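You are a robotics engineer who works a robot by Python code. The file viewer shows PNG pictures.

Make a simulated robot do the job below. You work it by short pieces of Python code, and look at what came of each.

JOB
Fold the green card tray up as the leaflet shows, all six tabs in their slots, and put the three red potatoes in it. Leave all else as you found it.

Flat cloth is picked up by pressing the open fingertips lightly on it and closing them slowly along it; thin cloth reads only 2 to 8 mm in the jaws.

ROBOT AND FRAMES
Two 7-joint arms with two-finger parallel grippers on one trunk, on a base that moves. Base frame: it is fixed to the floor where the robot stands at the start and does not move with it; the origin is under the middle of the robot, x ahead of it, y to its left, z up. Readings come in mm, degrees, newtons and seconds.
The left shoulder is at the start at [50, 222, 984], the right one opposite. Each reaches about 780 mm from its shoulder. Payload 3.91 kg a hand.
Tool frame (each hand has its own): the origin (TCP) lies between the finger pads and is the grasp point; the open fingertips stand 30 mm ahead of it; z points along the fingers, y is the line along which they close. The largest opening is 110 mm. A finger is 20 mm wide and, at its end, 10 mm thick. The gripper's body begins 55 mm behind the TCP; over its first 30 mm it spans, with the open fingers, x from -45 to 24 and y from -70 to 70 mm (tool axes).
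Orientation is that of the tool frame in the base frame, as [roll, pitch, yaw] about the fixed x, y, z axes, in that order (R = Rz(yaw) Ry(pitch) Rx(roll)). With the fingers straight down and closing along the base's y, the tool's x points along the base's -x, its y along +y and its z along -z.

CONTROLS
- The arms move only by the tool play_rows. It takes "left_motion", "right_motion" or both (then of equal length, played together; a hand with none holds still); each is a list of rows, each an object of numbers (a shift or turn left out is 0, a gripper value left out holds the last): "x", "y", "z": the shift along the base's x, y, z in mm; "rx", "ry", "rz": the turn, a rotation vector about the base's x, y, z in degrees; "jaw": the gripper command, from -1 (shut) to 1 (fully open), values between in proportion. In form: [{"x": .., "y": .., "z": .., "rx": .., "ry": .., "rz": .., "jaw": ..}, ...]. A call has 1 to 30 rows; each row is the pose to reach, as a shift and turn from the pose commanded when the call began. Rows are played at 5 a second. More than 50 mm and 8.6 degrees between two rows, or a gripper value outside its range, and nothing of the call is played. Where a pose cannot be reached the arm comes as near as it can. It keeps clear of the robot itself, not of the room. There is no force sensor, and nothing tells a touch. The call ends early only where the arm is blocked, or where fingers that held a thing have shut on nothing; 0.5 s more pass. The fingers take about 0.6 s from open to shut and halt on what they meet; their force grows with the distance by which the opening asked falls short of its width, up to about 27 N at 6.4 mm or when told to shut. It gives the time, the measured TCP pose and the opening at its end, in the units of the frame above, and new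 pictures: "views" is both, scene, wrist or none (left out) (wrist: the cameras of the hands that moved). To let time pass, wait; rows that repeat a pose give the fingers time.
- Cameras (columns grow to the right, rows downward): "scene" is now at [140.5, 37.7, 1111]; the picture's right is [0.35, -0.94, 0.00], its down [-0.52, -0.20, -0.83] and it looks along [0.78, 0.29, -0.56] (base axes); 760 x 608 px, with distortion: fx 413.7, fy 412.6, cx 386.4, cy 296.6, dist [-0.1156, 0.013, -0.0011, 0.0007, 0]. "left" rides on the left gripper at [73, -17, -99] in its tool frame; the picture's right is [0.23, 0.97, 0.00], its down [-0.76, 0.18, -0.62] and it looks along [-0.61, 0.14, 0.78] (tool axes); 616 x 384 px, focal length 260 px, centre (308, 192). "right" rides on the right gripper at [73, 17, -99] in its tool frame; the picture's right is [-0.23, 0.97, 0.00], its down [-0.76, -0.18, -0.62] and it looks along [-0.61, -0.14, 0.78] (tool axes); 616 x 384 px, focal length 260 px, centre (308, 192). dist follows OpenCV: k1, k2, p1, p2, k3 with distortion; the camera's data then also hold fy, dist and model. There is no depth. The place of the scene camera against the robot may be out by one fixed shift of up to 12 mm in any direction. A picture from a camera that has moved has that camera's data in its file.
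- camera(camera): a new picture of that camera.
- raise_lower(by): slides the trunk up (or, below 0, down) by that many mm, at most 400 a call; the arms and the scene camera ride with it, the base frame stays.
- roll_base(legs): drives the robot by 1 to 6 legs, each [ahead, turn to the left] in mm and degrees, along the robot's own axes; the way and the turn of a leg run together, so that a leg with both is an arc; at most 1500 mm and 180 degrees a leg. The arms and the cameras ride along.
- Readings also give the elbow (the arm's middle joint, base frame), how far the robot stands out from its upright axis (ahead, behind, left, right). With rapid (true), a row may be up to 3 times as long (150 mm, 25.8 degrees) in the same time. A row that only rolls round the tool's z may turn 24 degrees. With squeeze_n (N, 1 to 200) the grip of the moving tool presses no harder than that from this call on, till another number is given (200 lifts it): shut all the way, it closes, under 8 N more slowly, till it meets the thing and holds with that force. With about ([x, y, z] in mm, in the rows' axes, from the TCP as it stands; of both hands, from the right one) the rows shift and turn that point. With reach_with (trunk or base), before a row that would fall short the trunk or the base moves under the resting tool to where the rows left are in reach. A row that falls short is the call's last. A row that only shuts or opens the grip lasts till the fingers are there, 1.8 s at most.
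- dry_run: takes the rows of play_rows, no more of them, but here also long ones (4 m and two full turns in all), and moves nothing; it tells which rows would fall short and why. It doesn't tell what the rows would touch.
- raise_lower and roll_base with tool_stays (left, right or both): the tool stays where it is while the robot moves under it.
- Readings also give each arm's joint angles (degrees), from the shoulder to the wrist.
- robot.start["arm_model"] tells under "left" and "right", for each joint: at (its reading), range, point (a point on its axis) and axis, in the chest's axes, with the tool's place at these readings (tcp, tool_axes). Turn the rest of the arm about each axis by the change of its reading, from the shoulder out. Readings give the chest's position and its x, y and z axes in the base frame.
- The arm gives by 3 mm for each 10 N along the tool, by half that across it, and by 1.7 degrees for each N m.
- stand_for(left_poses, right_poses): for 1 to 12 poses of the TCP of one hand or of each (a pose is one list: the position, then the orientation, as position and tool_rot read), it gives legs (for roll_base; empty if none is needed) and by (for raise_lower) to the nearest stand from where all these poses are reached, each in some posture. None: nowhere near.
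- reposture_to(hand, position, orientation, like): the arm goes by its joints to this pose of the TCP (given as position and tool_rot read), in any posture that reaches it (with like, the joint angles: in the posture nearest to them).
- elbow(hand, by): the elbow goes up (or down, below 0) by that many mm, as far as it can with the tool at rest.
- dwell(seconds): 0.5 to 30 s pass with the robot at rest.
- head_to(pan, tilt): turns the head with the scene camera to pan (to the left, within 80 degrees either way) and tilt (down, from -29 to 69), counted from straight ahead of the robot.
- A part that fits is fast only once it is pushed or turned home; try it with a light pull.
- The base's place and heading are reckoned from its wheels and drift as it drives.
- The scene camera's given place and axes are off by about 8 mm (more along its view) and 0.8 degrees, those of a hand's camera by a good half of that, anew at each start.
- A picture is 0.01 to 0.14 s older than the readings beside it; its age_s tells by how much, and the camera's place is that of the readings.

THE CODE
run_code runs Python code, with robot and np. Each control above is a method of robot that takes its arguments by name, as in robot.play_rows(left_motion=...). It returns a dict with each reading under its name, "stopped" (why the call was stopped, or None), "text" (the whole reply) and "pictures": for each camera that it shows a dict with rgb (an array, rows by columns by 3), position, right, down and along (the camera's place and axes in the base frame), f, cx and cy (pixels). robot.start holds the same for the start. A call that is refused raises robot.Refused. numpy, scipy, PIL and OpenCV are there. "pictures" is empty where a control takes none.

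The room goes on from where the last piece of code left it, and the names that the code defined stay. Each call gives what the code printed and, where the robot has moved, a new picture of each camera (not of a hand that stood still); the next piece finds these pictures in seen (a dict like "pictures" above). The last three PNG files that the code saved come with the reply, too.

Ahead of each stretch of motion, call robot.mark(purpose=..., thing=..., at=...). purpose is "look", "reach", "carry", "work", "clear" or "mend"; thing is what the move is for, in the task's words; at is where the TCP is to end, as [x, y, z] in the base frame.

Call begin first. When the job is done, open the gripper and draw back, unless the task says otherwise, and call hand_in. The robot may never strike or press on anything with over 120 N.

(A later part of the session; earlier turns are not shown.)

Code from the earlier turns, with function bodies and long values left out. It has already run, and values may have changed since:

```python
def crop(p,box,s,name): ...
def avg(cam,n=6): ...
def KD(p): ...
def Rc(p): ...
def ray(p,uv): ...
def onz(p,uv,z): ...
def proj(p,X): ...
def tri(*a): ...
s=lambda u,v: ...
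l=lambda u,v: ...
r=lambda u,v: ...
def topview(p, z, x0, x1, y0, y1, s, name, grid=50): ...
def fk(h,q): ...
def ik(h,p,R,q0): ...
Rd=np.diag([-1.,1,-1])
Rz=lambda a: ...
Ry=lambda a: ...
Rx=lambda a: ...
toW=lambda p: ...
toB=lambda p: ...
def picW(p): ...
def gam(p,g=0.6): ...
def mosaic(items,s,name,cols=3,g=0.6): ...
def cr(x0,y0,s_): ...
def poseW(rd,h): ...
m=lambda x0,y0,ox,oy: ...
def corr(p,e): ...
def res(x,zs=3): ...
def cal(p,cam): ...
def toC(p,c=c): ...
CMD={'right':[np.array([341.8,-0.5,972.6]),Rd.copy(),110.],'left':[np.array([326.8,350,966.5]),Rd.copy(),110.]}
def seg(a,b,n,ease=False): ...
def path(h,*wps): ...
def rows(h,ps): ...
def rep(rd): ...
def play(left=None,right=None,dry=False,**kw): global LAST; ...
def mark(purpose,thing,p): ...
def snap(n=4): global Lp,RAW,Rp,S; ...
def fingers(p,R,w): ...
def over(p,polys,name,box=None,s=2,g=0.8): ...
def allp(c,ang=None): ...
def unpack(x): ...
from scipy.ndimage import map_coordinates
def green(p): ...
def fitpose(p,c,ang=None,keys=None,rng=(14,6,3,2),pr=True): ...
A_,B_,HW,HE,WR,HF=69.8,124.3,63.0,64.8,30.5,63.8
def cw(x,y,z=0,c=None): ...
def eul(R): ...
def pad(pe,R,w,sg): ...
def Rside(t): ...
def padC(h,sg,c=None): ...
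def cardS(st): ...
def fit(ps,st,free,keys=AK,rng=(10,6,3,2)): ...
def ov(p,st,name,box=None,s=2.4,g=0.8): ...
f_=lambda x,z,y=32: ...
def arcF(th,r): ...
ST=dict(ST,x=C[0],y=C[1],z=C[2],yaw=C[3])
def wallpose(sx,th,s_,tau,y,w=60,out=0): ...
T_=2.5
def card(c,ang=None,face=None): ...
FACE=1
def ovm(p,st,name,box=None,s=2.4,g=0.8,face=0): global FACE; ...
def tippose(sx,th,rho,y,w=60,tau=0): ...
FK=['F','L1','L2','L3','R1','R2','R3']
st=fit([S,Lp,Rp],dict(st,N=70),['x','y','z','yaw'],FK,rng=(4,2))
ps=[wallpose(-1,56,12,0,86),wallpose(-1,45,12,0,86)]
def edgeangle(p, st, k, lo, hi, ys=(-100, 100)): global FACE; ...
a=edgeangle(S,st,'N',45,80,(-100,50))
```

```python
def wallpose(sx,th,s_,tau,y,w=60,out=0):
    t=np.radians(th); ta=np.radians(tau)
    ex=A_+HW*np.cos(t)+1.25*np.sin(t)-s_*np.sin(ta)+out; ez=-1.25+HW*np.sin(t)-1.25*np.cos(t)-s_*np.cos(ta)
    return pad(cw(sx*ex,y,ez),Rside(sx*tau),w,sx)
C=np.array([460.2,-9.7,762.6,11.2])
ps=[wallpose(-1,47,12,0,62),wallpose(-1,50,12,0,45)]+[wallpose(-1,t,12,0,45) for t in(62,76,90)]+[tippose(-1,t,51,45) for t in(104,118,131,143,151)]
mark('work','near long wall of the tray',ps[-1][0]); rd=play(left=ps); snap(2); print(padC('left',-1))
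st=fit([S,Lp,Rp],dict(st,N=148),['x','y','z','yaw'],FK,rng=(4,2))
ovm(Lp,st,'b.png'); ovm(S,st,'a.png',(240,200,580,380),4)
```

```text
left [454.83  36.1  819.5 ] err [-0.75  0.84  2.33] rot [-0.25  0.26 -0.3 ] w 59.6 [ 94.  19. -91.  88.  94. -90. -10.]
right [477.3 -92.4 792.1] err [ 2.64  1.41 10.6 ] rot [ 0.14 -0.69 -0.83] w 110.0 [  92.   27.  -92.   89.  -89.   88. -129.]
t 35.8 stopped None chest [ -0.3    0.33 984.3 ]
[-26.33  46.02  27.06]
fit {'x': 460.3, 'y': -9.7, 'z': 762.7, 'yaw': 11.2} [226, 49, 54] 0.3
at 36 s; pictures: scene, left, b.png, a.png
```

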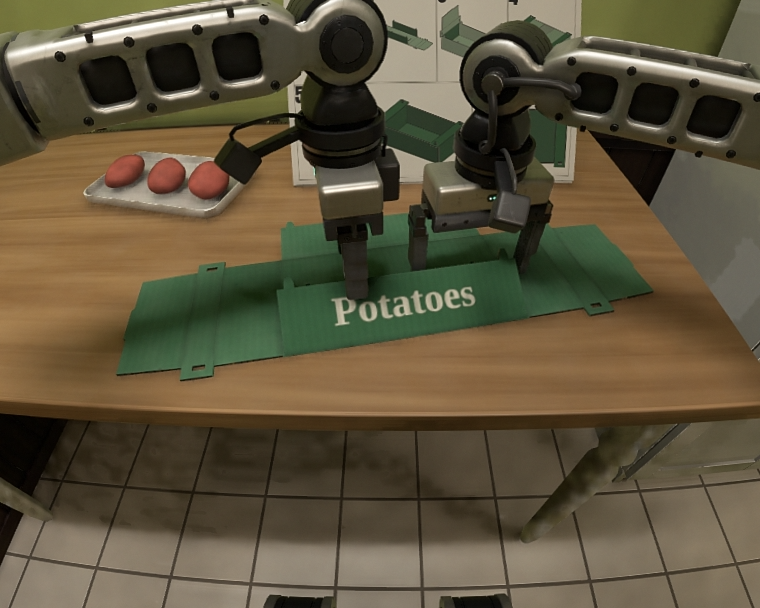

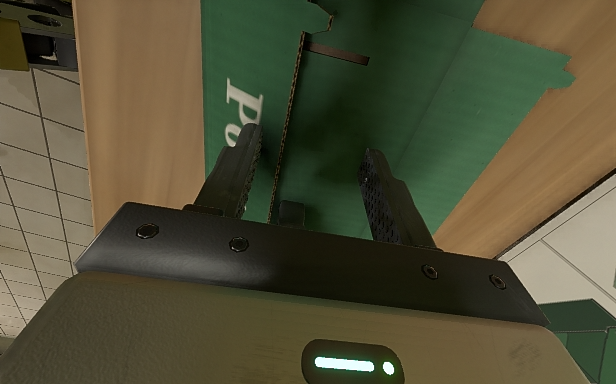

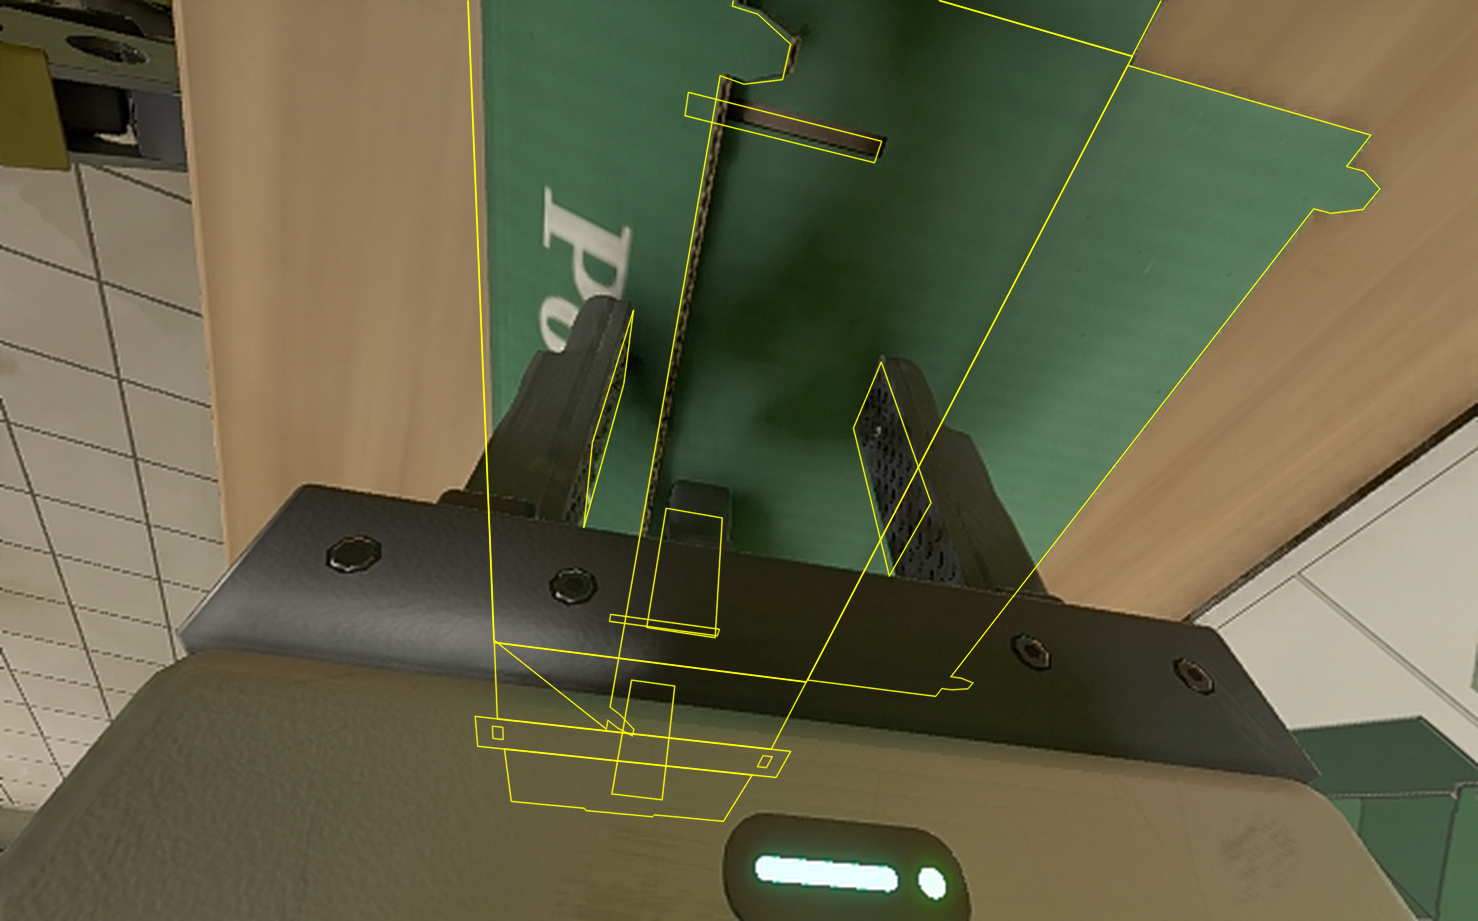

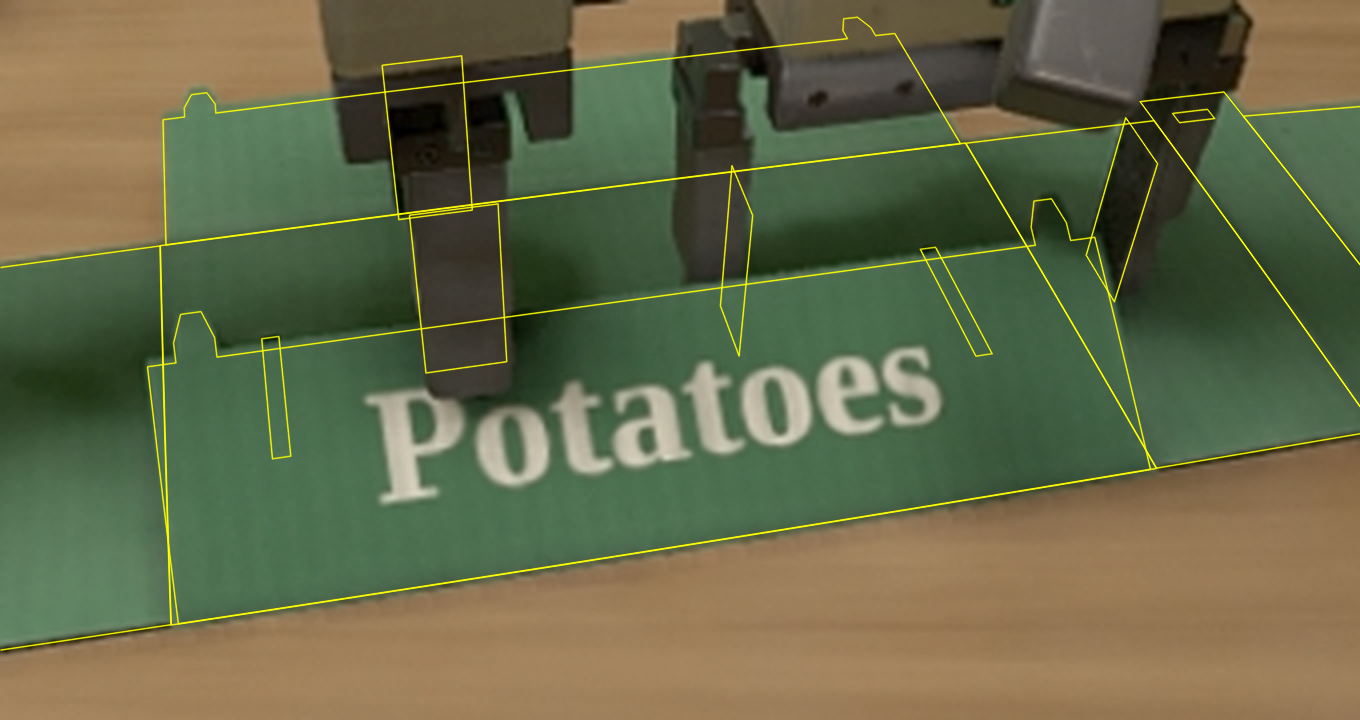

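```python
ps=[tippose(-1,t,51,45) for t in(138,120,102,88)]+[wallpose(-1,76,12,0,45)]
mark('work','near long wall of the tray',ps[-1][0]); rd=play(left=ps); snap(2); print(padC('left',-1))
st=fit([S,Lp,Rp],dict(st,N=85),['x','y','z','yaw'],FK,rng=(4,2))
a=edgeangle(S,st,'N',70,105,(-100,20)); print(a,edgeangle(Lp,st,'N',70,105,(60,100))); st['N']=a[0]
ovm(Lp,st,'b.png'); ovm(S,st,'a.png',(240,200,580,380),4)
```

```text
left [396.1  24.4 840.1] err [-0.18  0.88 -0.08] rot [-0.16 -0.23 -0.2 ] w 58.9 [ 97.  20. -90. 102.  97. -92.   2.]
right [477.3 -92.4 792.1] err [ 2.64  1.41 10.6 ] rot [ 0.02 -0.61 -0.73] w 110.0 [  92.   27.  -92.   89.  -89.   88. -129.]
t 37.2 stopped None chest [ -0.13   0.48 984.1 ]
[-85.6  45.9  47.4]
fit {'x': 460.2, 'y': -9.8, 'z': 762.5, 'yaw': 11.2} [219, 61, 54] 0.37
(76.54, -10.4, 13.5) (71.83, -20.3, 15.6)
at 37 s; pictures: scene, left, b.png, a.png
```

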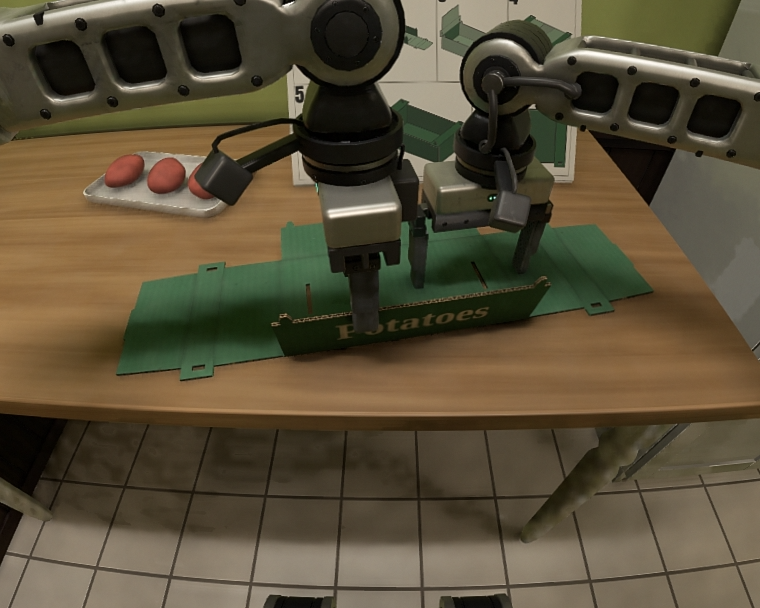

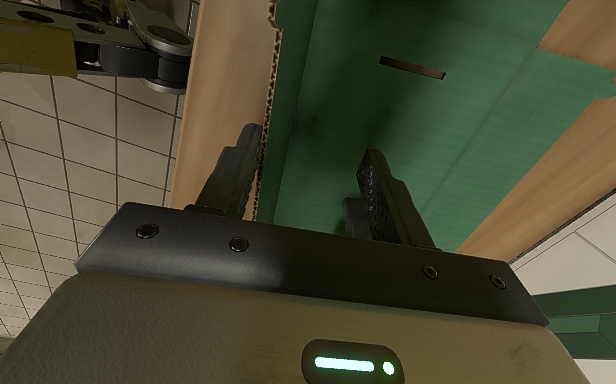

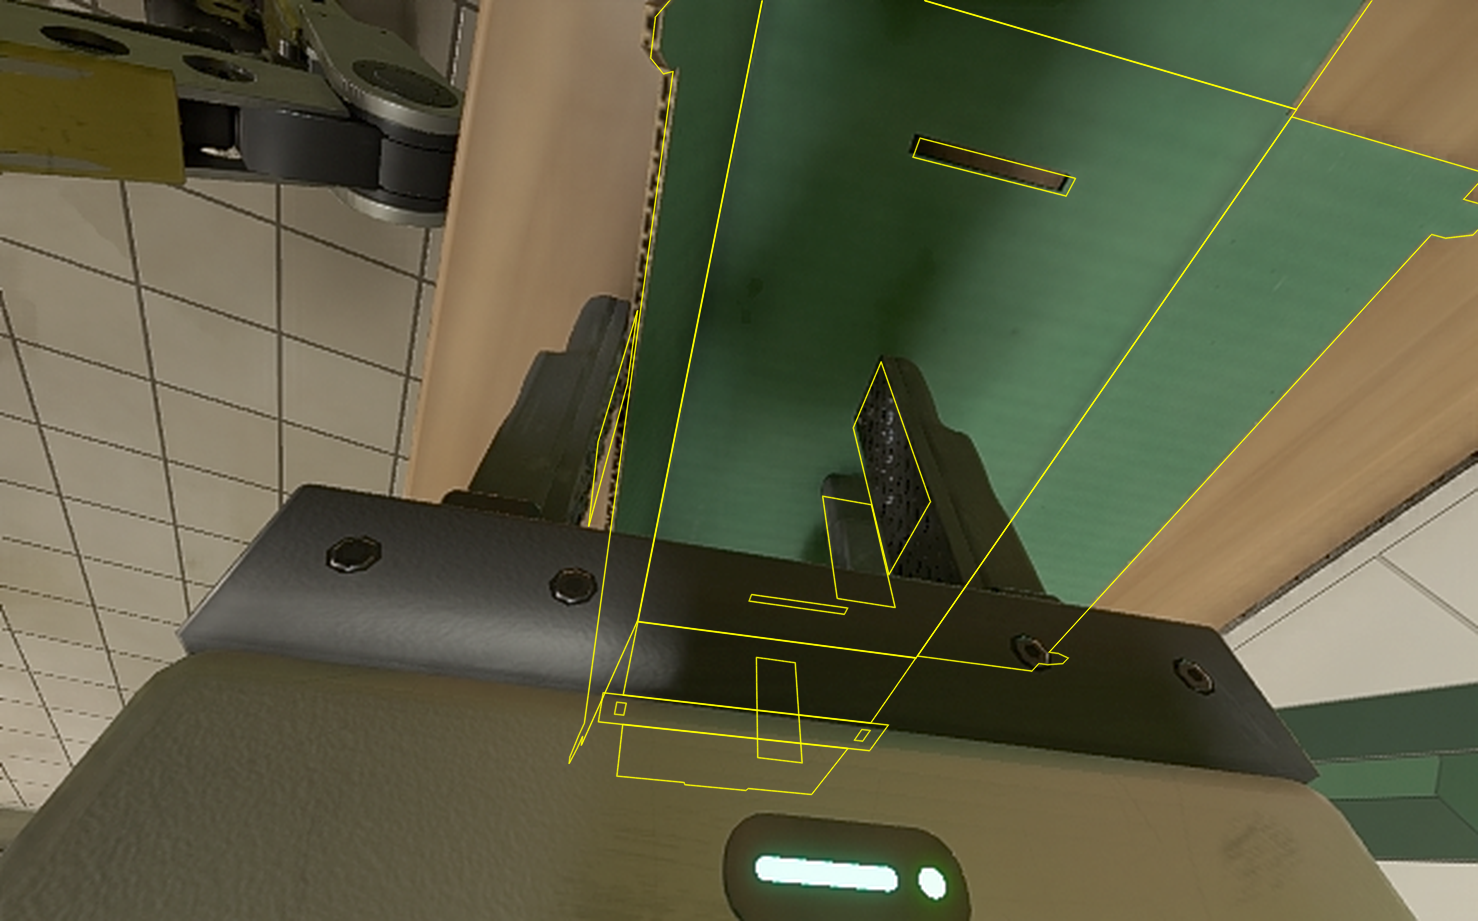

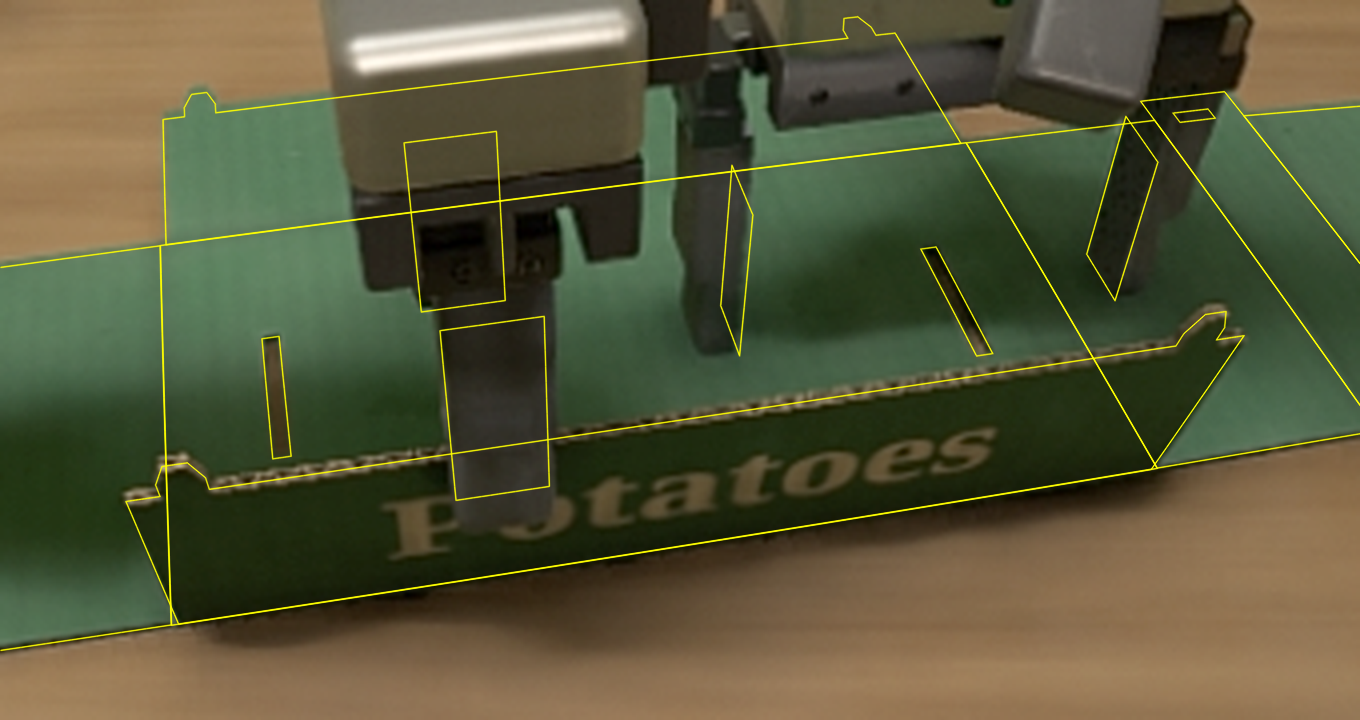

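```python
ps=[wallpose(-1,66,12,0,45),wallpose(-1,57,12,0,45)]
mark('work','near long wall of the tray',ps[-1][0]); rd=play(left=ps); snap(2); print(padC('left',-1))
a=edgeangle(S,st,'N',55,85,(-100,20)); print(a); st['N']=a[0]
ovm(Lp,st,'b.png')
```

```text
left [376.42  21.43 832.6 ] err [-1.31  1.59  1.09] rot [-0.16 -0.23 -0.2 ] w 58.9 [ 96.  20. -90. 105.  96. -91.   6.]
right [477.3 -92.4 792.1] err [ 2.64  1.41 10.6 ] rot [ 0.02 -0.61 -0.73] w 110.0 [  92.   27.  -92.   89.  -89.   88. -129.]
t 38.1 stopped None chest [ -0.17   0.39 984.1 ]
[-105.48   46.81   39.9 ]
(73.13, -10.4, 7.8)
at 38 s; pictures: scene, left, b.png
```

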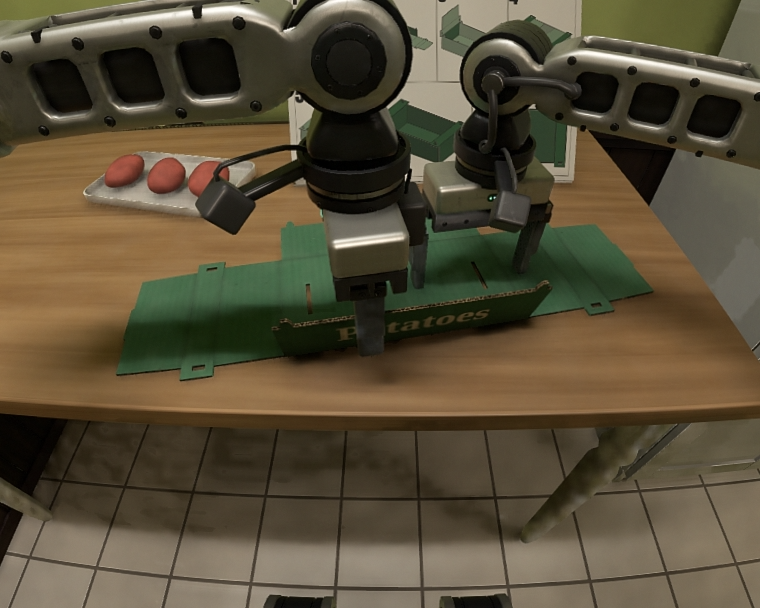

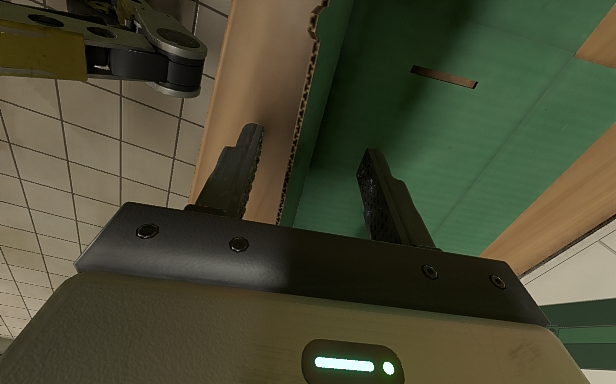

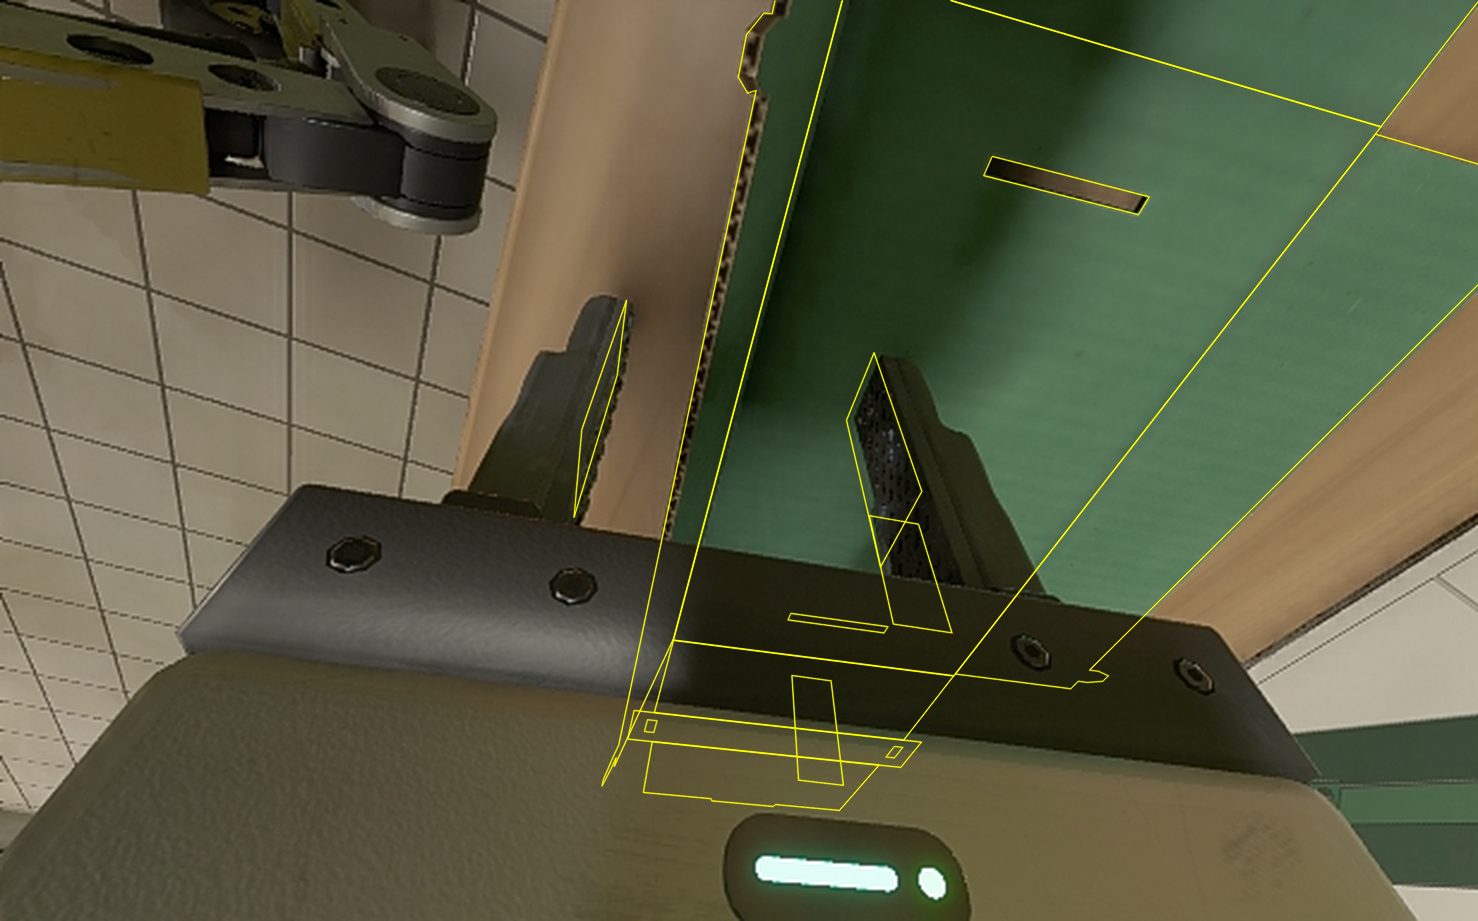

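```python
hR=Rz(C[3])@Rd
pr=path('right',([cw(1,-85,33),hR,110],1),([cw(10,-85,35),hR,110],1),([cw(13,-85,27),hR,110],1),([cw(13,-85,20),hR,110],1))
ps=[wallpose(-1,t,12,0,45) for t in(59,62,66,71,79,90)]+[tippose(-1,t,51,45) for t in(105,121,137,152,164,172,176)]
mark('work','near long wall of the tray',ps[-1][0]); rd=play(left=ps,right=pr); snap(2); print(padC('left',-1))
st=fit([S,Lp,Rp],dict(st,N=173),['x','y','z','yaw'],FK,rng=(4,2))
ovm(Lp,st,'b.png',face=-1); ovm(S,st,'a.png',(240,200,580,380),4,face=-1); ovm(Rp,st,'c.png',face=-1)
```

```text
left [462.46  36.63 800.3 ] err [0.22 0.05 4.15] rot [-0.   0.  -0.3] w 59.2 [ 93.  18. -93.  87.  93. -88. -11.]
right [489.16 -90.42 792.1 ] err [-0.3   0.13  9.5 ] rot [ 0.14 -0.18  0.  ] w 110.1 [  91.   25.  -92.   85.  -89.   88. -131.]
t 40.9 stopped None chest [ -0.65   0.26 984.6 ]
[-18.38  45.16   7.7 ]
fit {'x': 461.9, 'y': -9.3, 'z': 762.7, 'yaw': 11.2} [233, 47, 50] 0.38
at 41 s; pictures: scene, right, left, b.png, a.png, c.png
```

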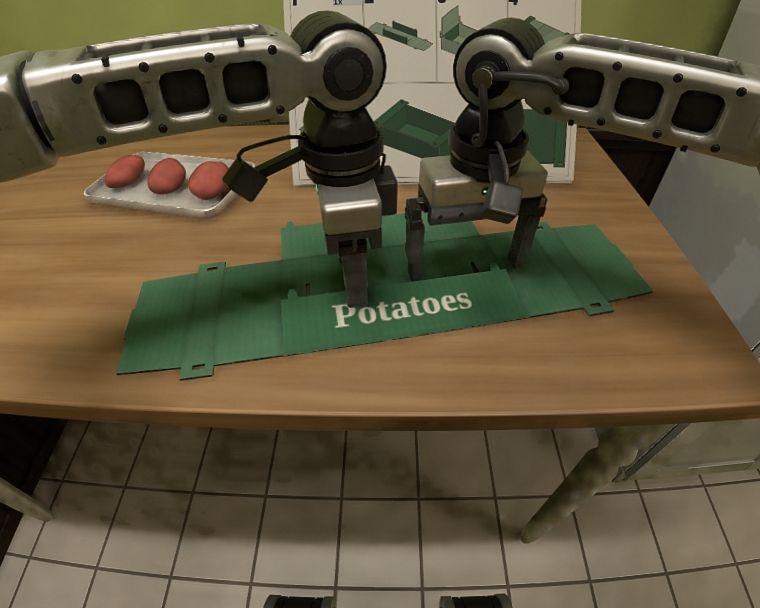

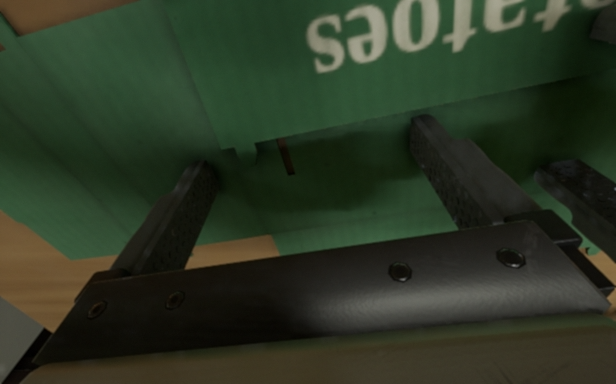

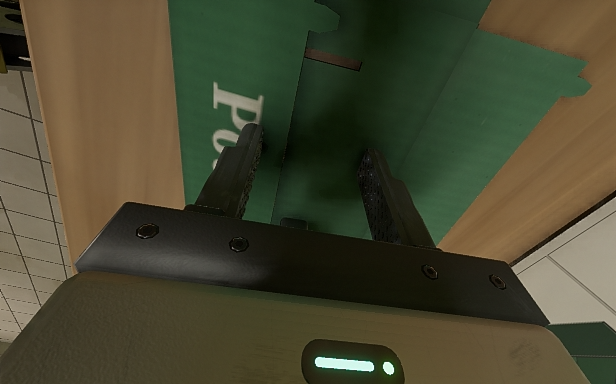

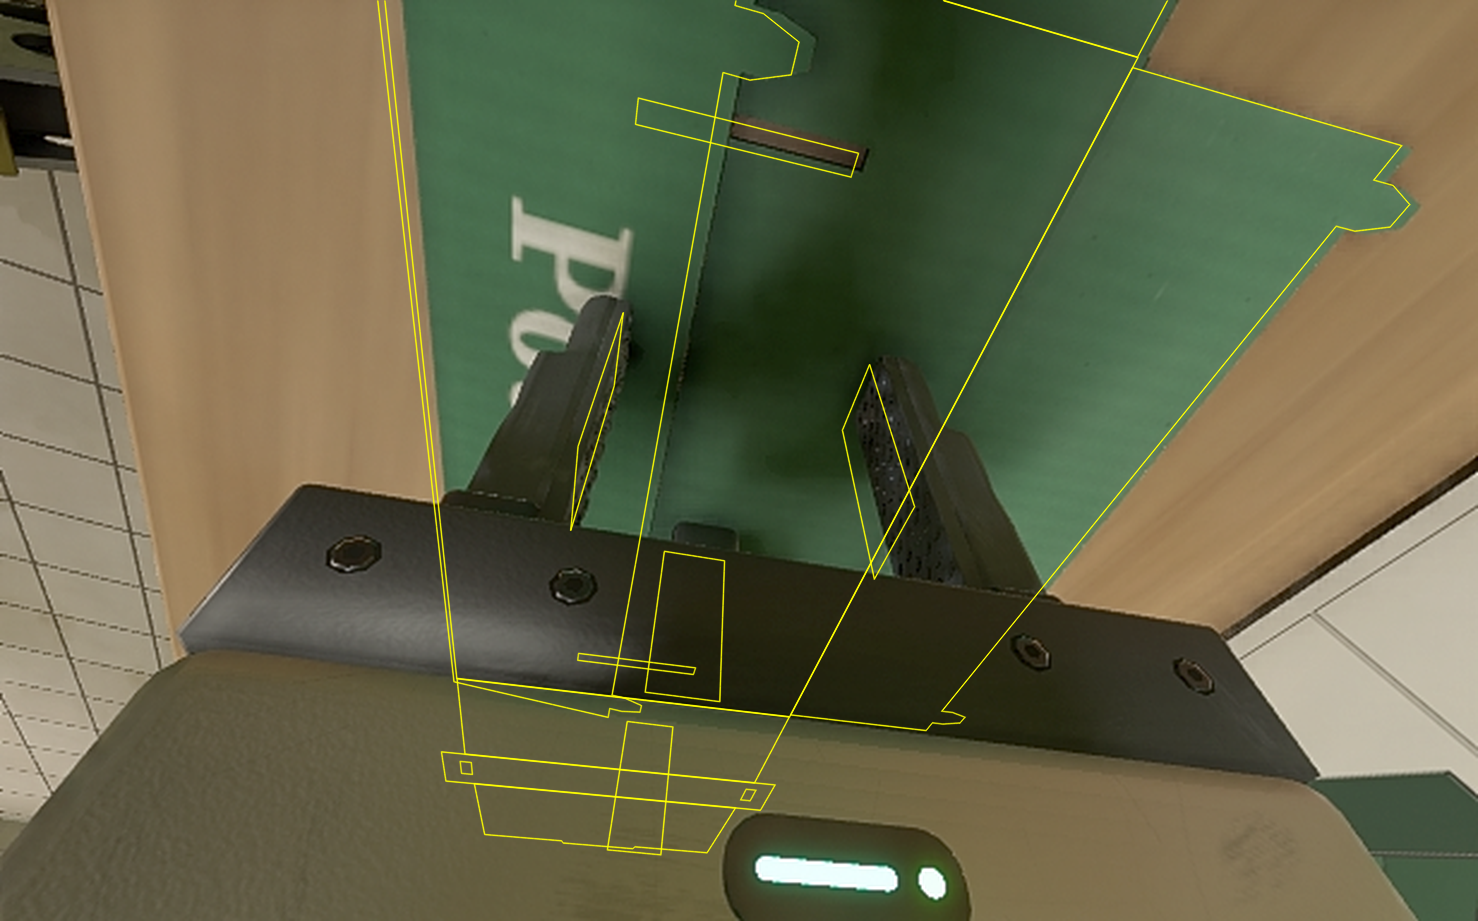

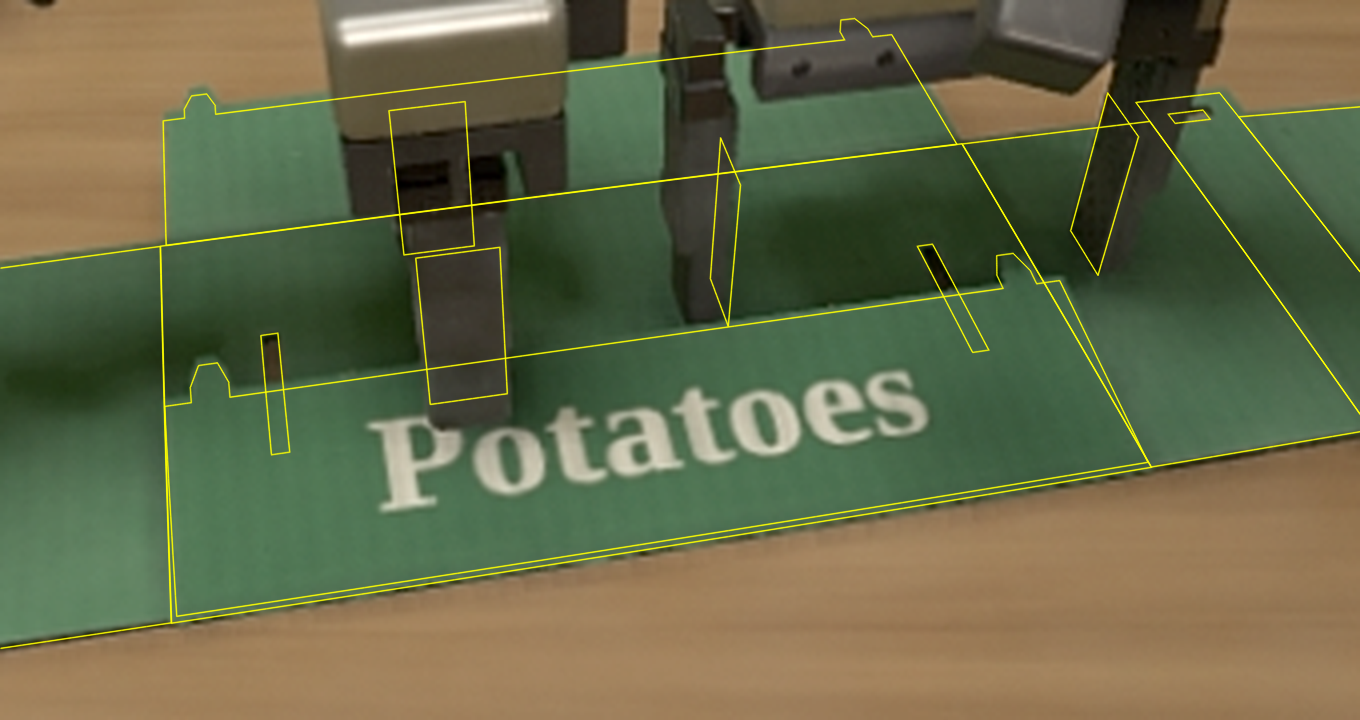

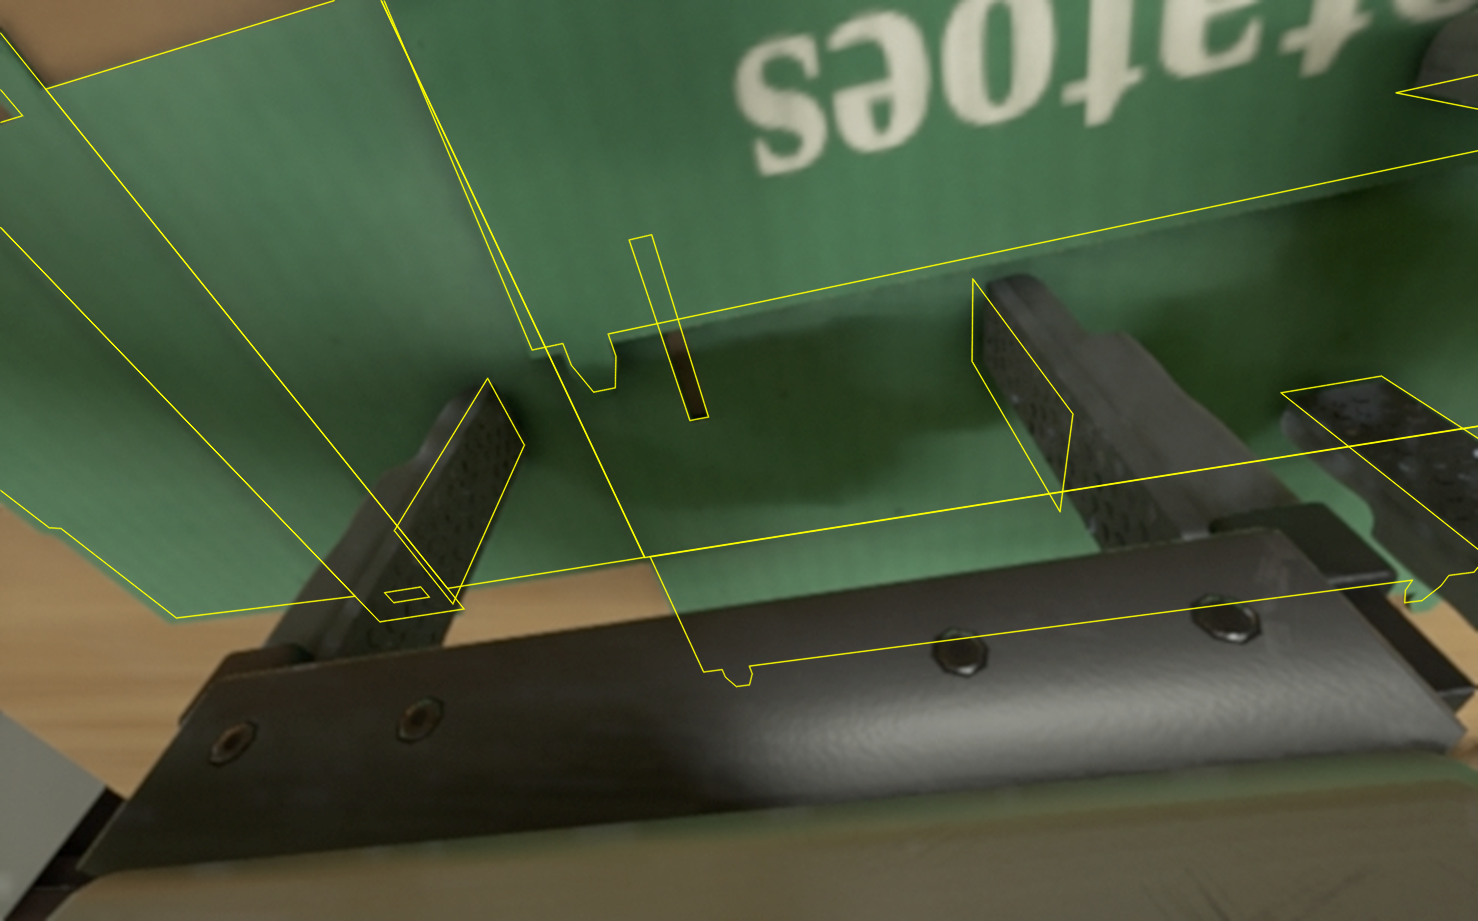

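```python
C=np.array([461.8,-9.4,762.6,11.2])
g=[CMD['left'][0]+[0,0,-3.2],CMD['left'][1],60]
ps=[g,g,g]+[tippose(-1,t,50,45) for t in(166,148,130,112,95)]+[wallpose(-1,80,12,0,45)]
mark('work','near long wall of the tray',ps[-1][0]); rd=play(left=ps); snap(4); print(padC('left',-1))
st=fit([S,Lp,Rp],dict(st,N=89),['x','y','z','yaw'],FK,rng=(4,2))
a=edgeangle(S,st,'N',75,100,(-100,20)); print(a,edgeangle(Lp,st,'N',84,100,(20,100))); st['N']=a[0]
ovm(Lp,st,'b.png'); ovm(Rp,st,'c.png')
```

```text
left [401.61  25.55 840.5 ] err [-0.47  0.9  -0.68] rot [ 0.04 -0.2  -0.3 ] w 58.8 [ 97.  20. -90. 100.  97. -92.   1.]
right [489.16 -90.42 792.1 ] err [-0.3   0.13  9.5 ] rot [ 0.14 -0.18  0.  ] w 110.1 [  91.   25.  -92.   85.  -89.   88. -131.]
t 43.2 stopped None chest [ -0.34   0.24 984.6 ]
[-81.55  46.13  47.8 ]
fit {'x': 461.8, 'y': -9.7, 'z': 762.5, 'yaw': 11.2} [228, 62, 47] 0.32
(90.02, -6.3, 15.2) (85.75, -17.7, -2.9)
at 43 s; pictures: scene, left, b.png, c.png
```

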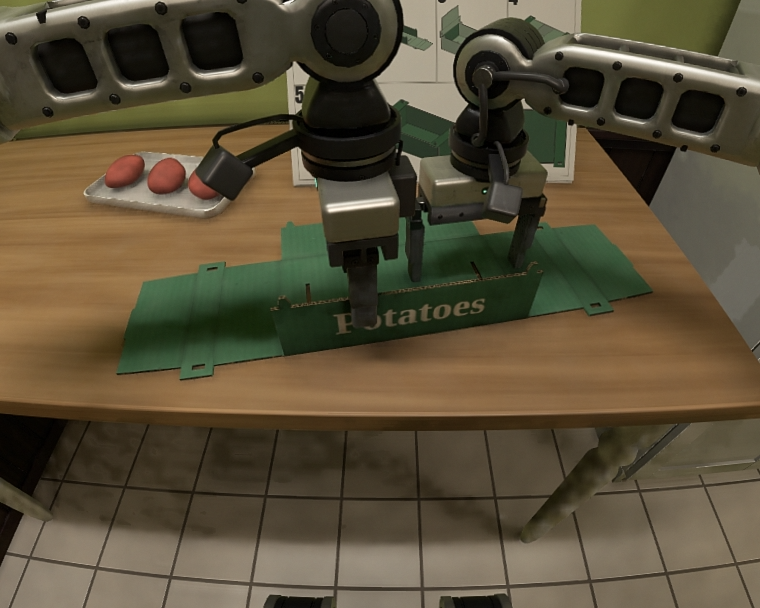

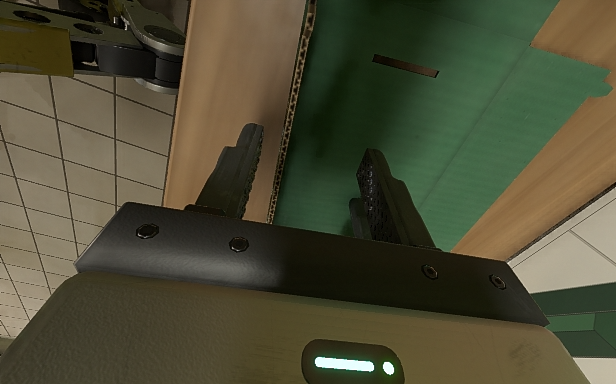

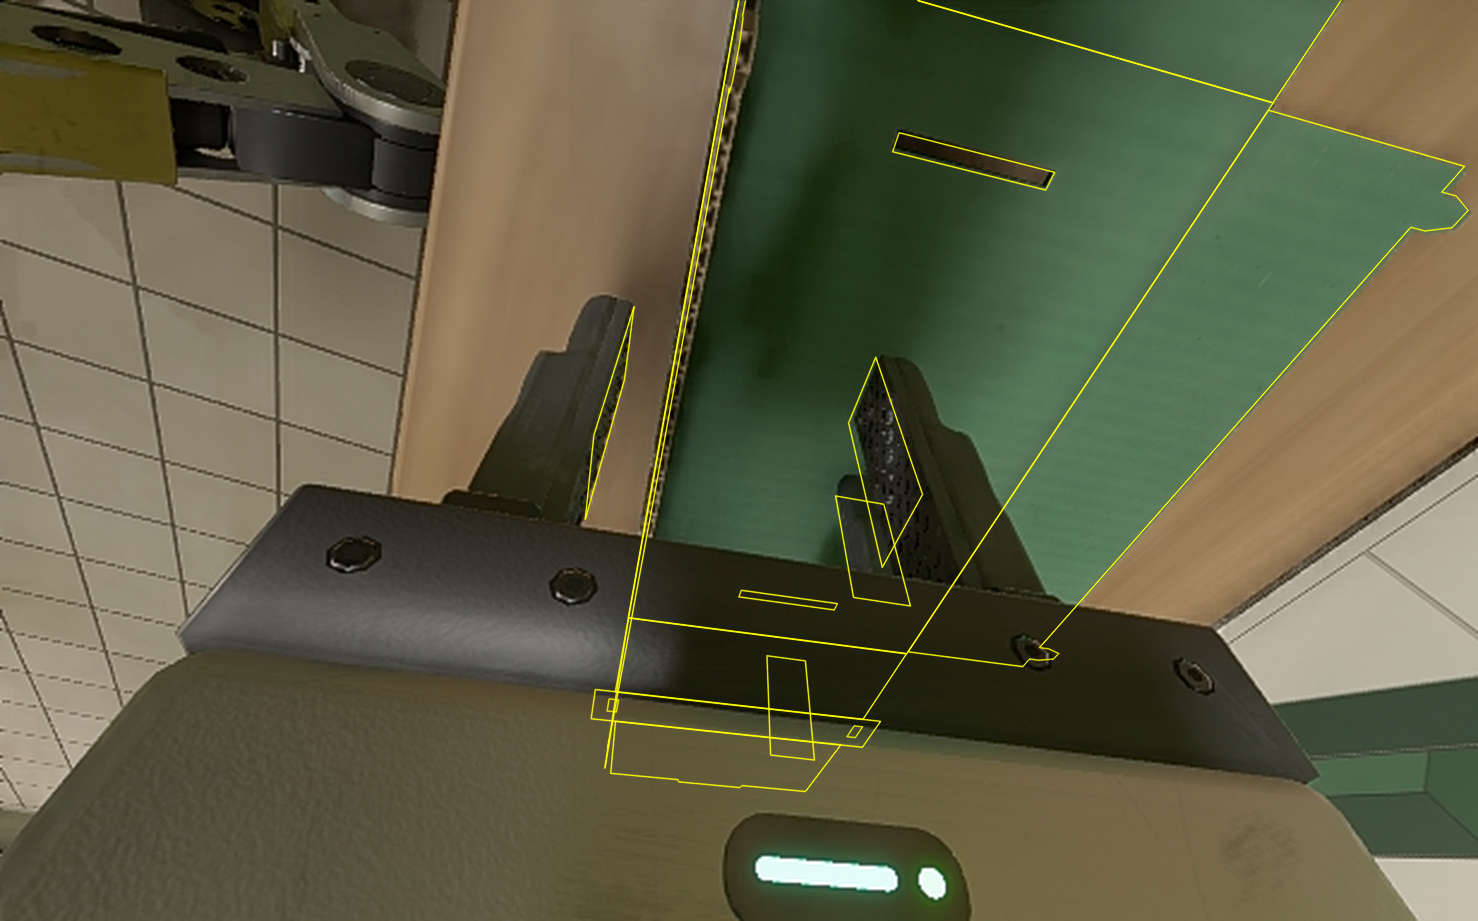

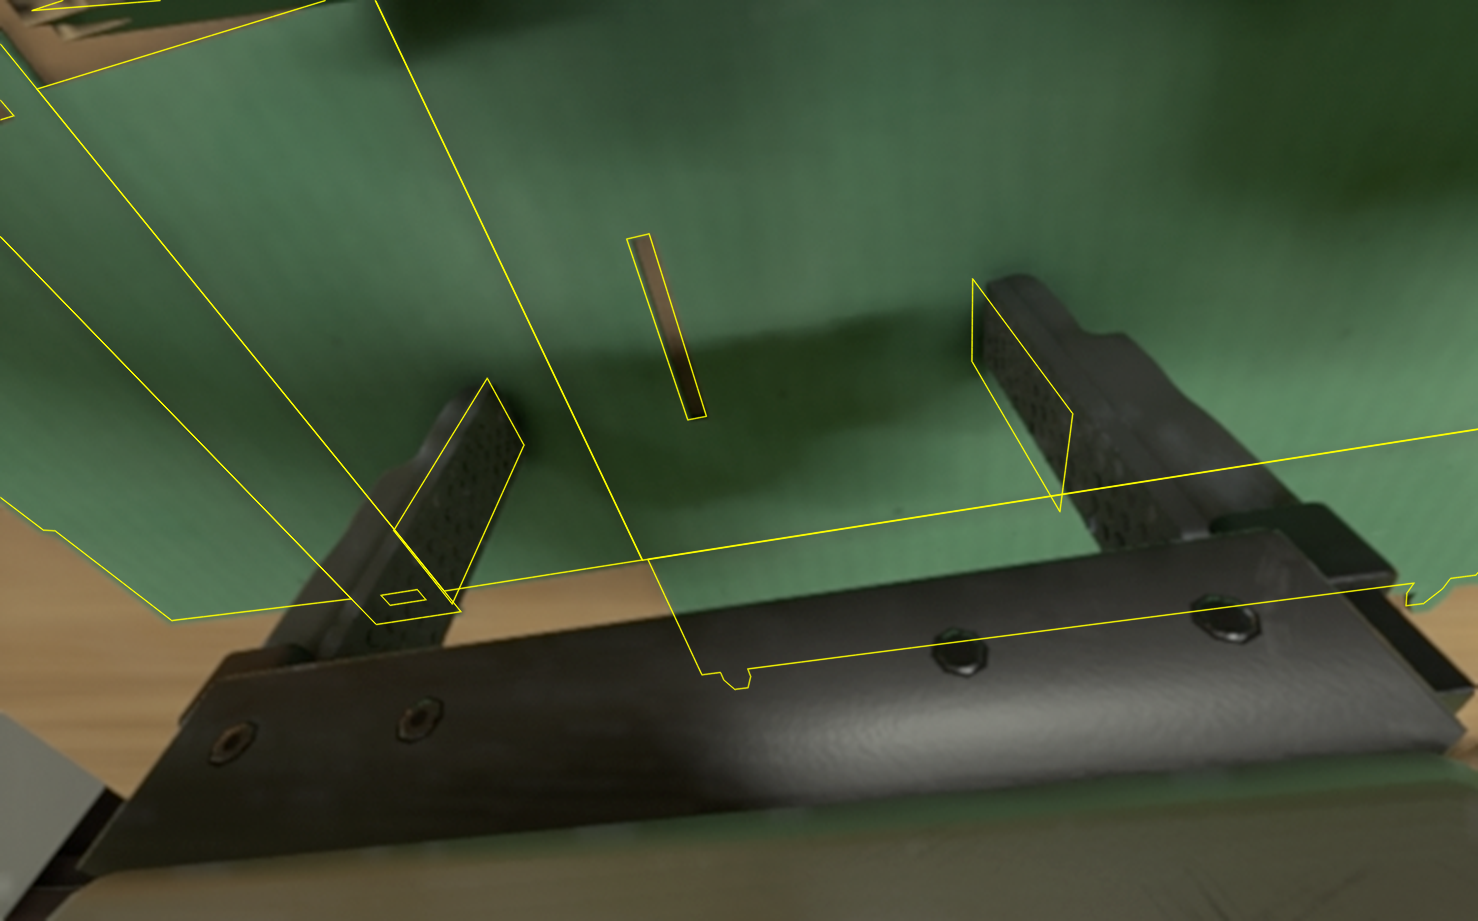

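```python
C=np.array([461.8,-9.6,762.6,11.2]); Cn=np.array([420.,0,762.6,0])
g0=[cw(-67,45,62),Rside(0),26]; g1=[cw(-68.7,45,56),Rside(0),16]; g2=[g1[0],g1[1],0]
pl=path('left',(g0,2),(g1,1),(g2,1),(g2,2))
r1_=[cw(15,-88,50),hR,110]; r2_=[cw(40,-125,105),Rz(8)@Rx(15)@Rd,90]
pr=path('right',(r1_,2),(r2_,4))
mark('reach','near long wall of the tray',g2[0]); rd=play(left=pl,right=pr)
```

```text
left [385.58  22.   820.2 ] err [-0.09  0.81  1.6 ] rot [ 0.04 -0.2  -0.  ] w 2.3 [ 95.  20. -91. 104.  95. -90.   5.]
right [ 526.79 -124.68  867.5 ] err [ 1.48 -0.23 -0.1 ] rot [-0.18 -0.13  0.1 ] w 89.9 [  94.   31.  -83.   75.  -78.   90. -143.]
t 44.9 stopped None chest [  0.37   0.39 983.4 ]
at 45 s; pictures: scene, right, left
```

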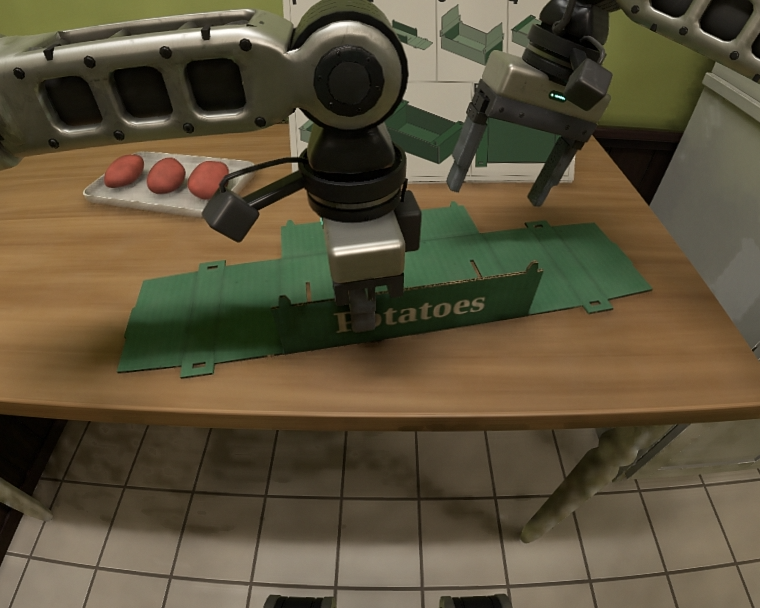

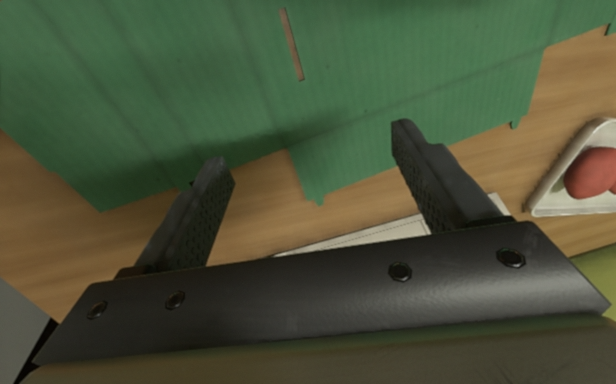

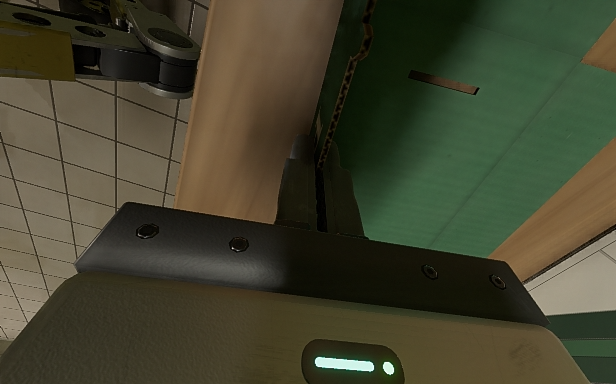

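```python
C=Cn.copy()
def held(t,lift): return [cw(*(np.array([-70,45,lift])+Ry(-t)@np.array([1.3,0,56]))),Rside(-t),0]
def hook(x,y,z,tau,w=60): return pad(cw(x,y,z),Rz(C[3])@Rx(tau)@Rd,w,-1)
pl=seg(CMD['left'],held(14,2),8,True); 
for i in range(3): pl[i][0][2]+=1.5
pr=seg(CMD['right'],hook(126,-142,13,55),8,True)
play(left=pl,right=pr,dry=True)
mark('carry','green card tray',pl[-1][0]); rd=play(left=pl,right=pr); snap(2)
st=dict(ST,x=419,y=0,z=762.6+15,yaw=0,ry=-11,N=87)
st=fit([S,Lp,Rp],st,['x','y','z','yaw','rx','ry','L1','R1'],FK)
ov(S,st,'a.png',(90,170,690,450),2.5); ov(Rp,st,'c.png')
```

```text
every row is in reach
left [337.49  45.88 818.8 ] err [-0.22  0.88 -0.45] rot [0.1 0.  0.2] w 2.3 [ 98.  25. -94. 126.  82. -88.  12.]
right [ 544.28 -148.17  817.6 ] err [-1.72  1.2   0.22] rot [ 0.2  0.1 -0. ] w 59.6 [  72.   42.  -69.   70.  -54.   72. -163.]
t 47.9 stopped None chest [  0.56   0.32 983.8 ]
fit {'x': 423.1, 'y': -2.0, 'z': 782.9, 'yaw': -0.0, 'rx': 9.3, 'ry': -0.1, 'L1': -21.2, 'R1': 9.9} [136, 23, 20] 0.38
at 48 s; pictures: scene, right, left, a.png, c.png
```

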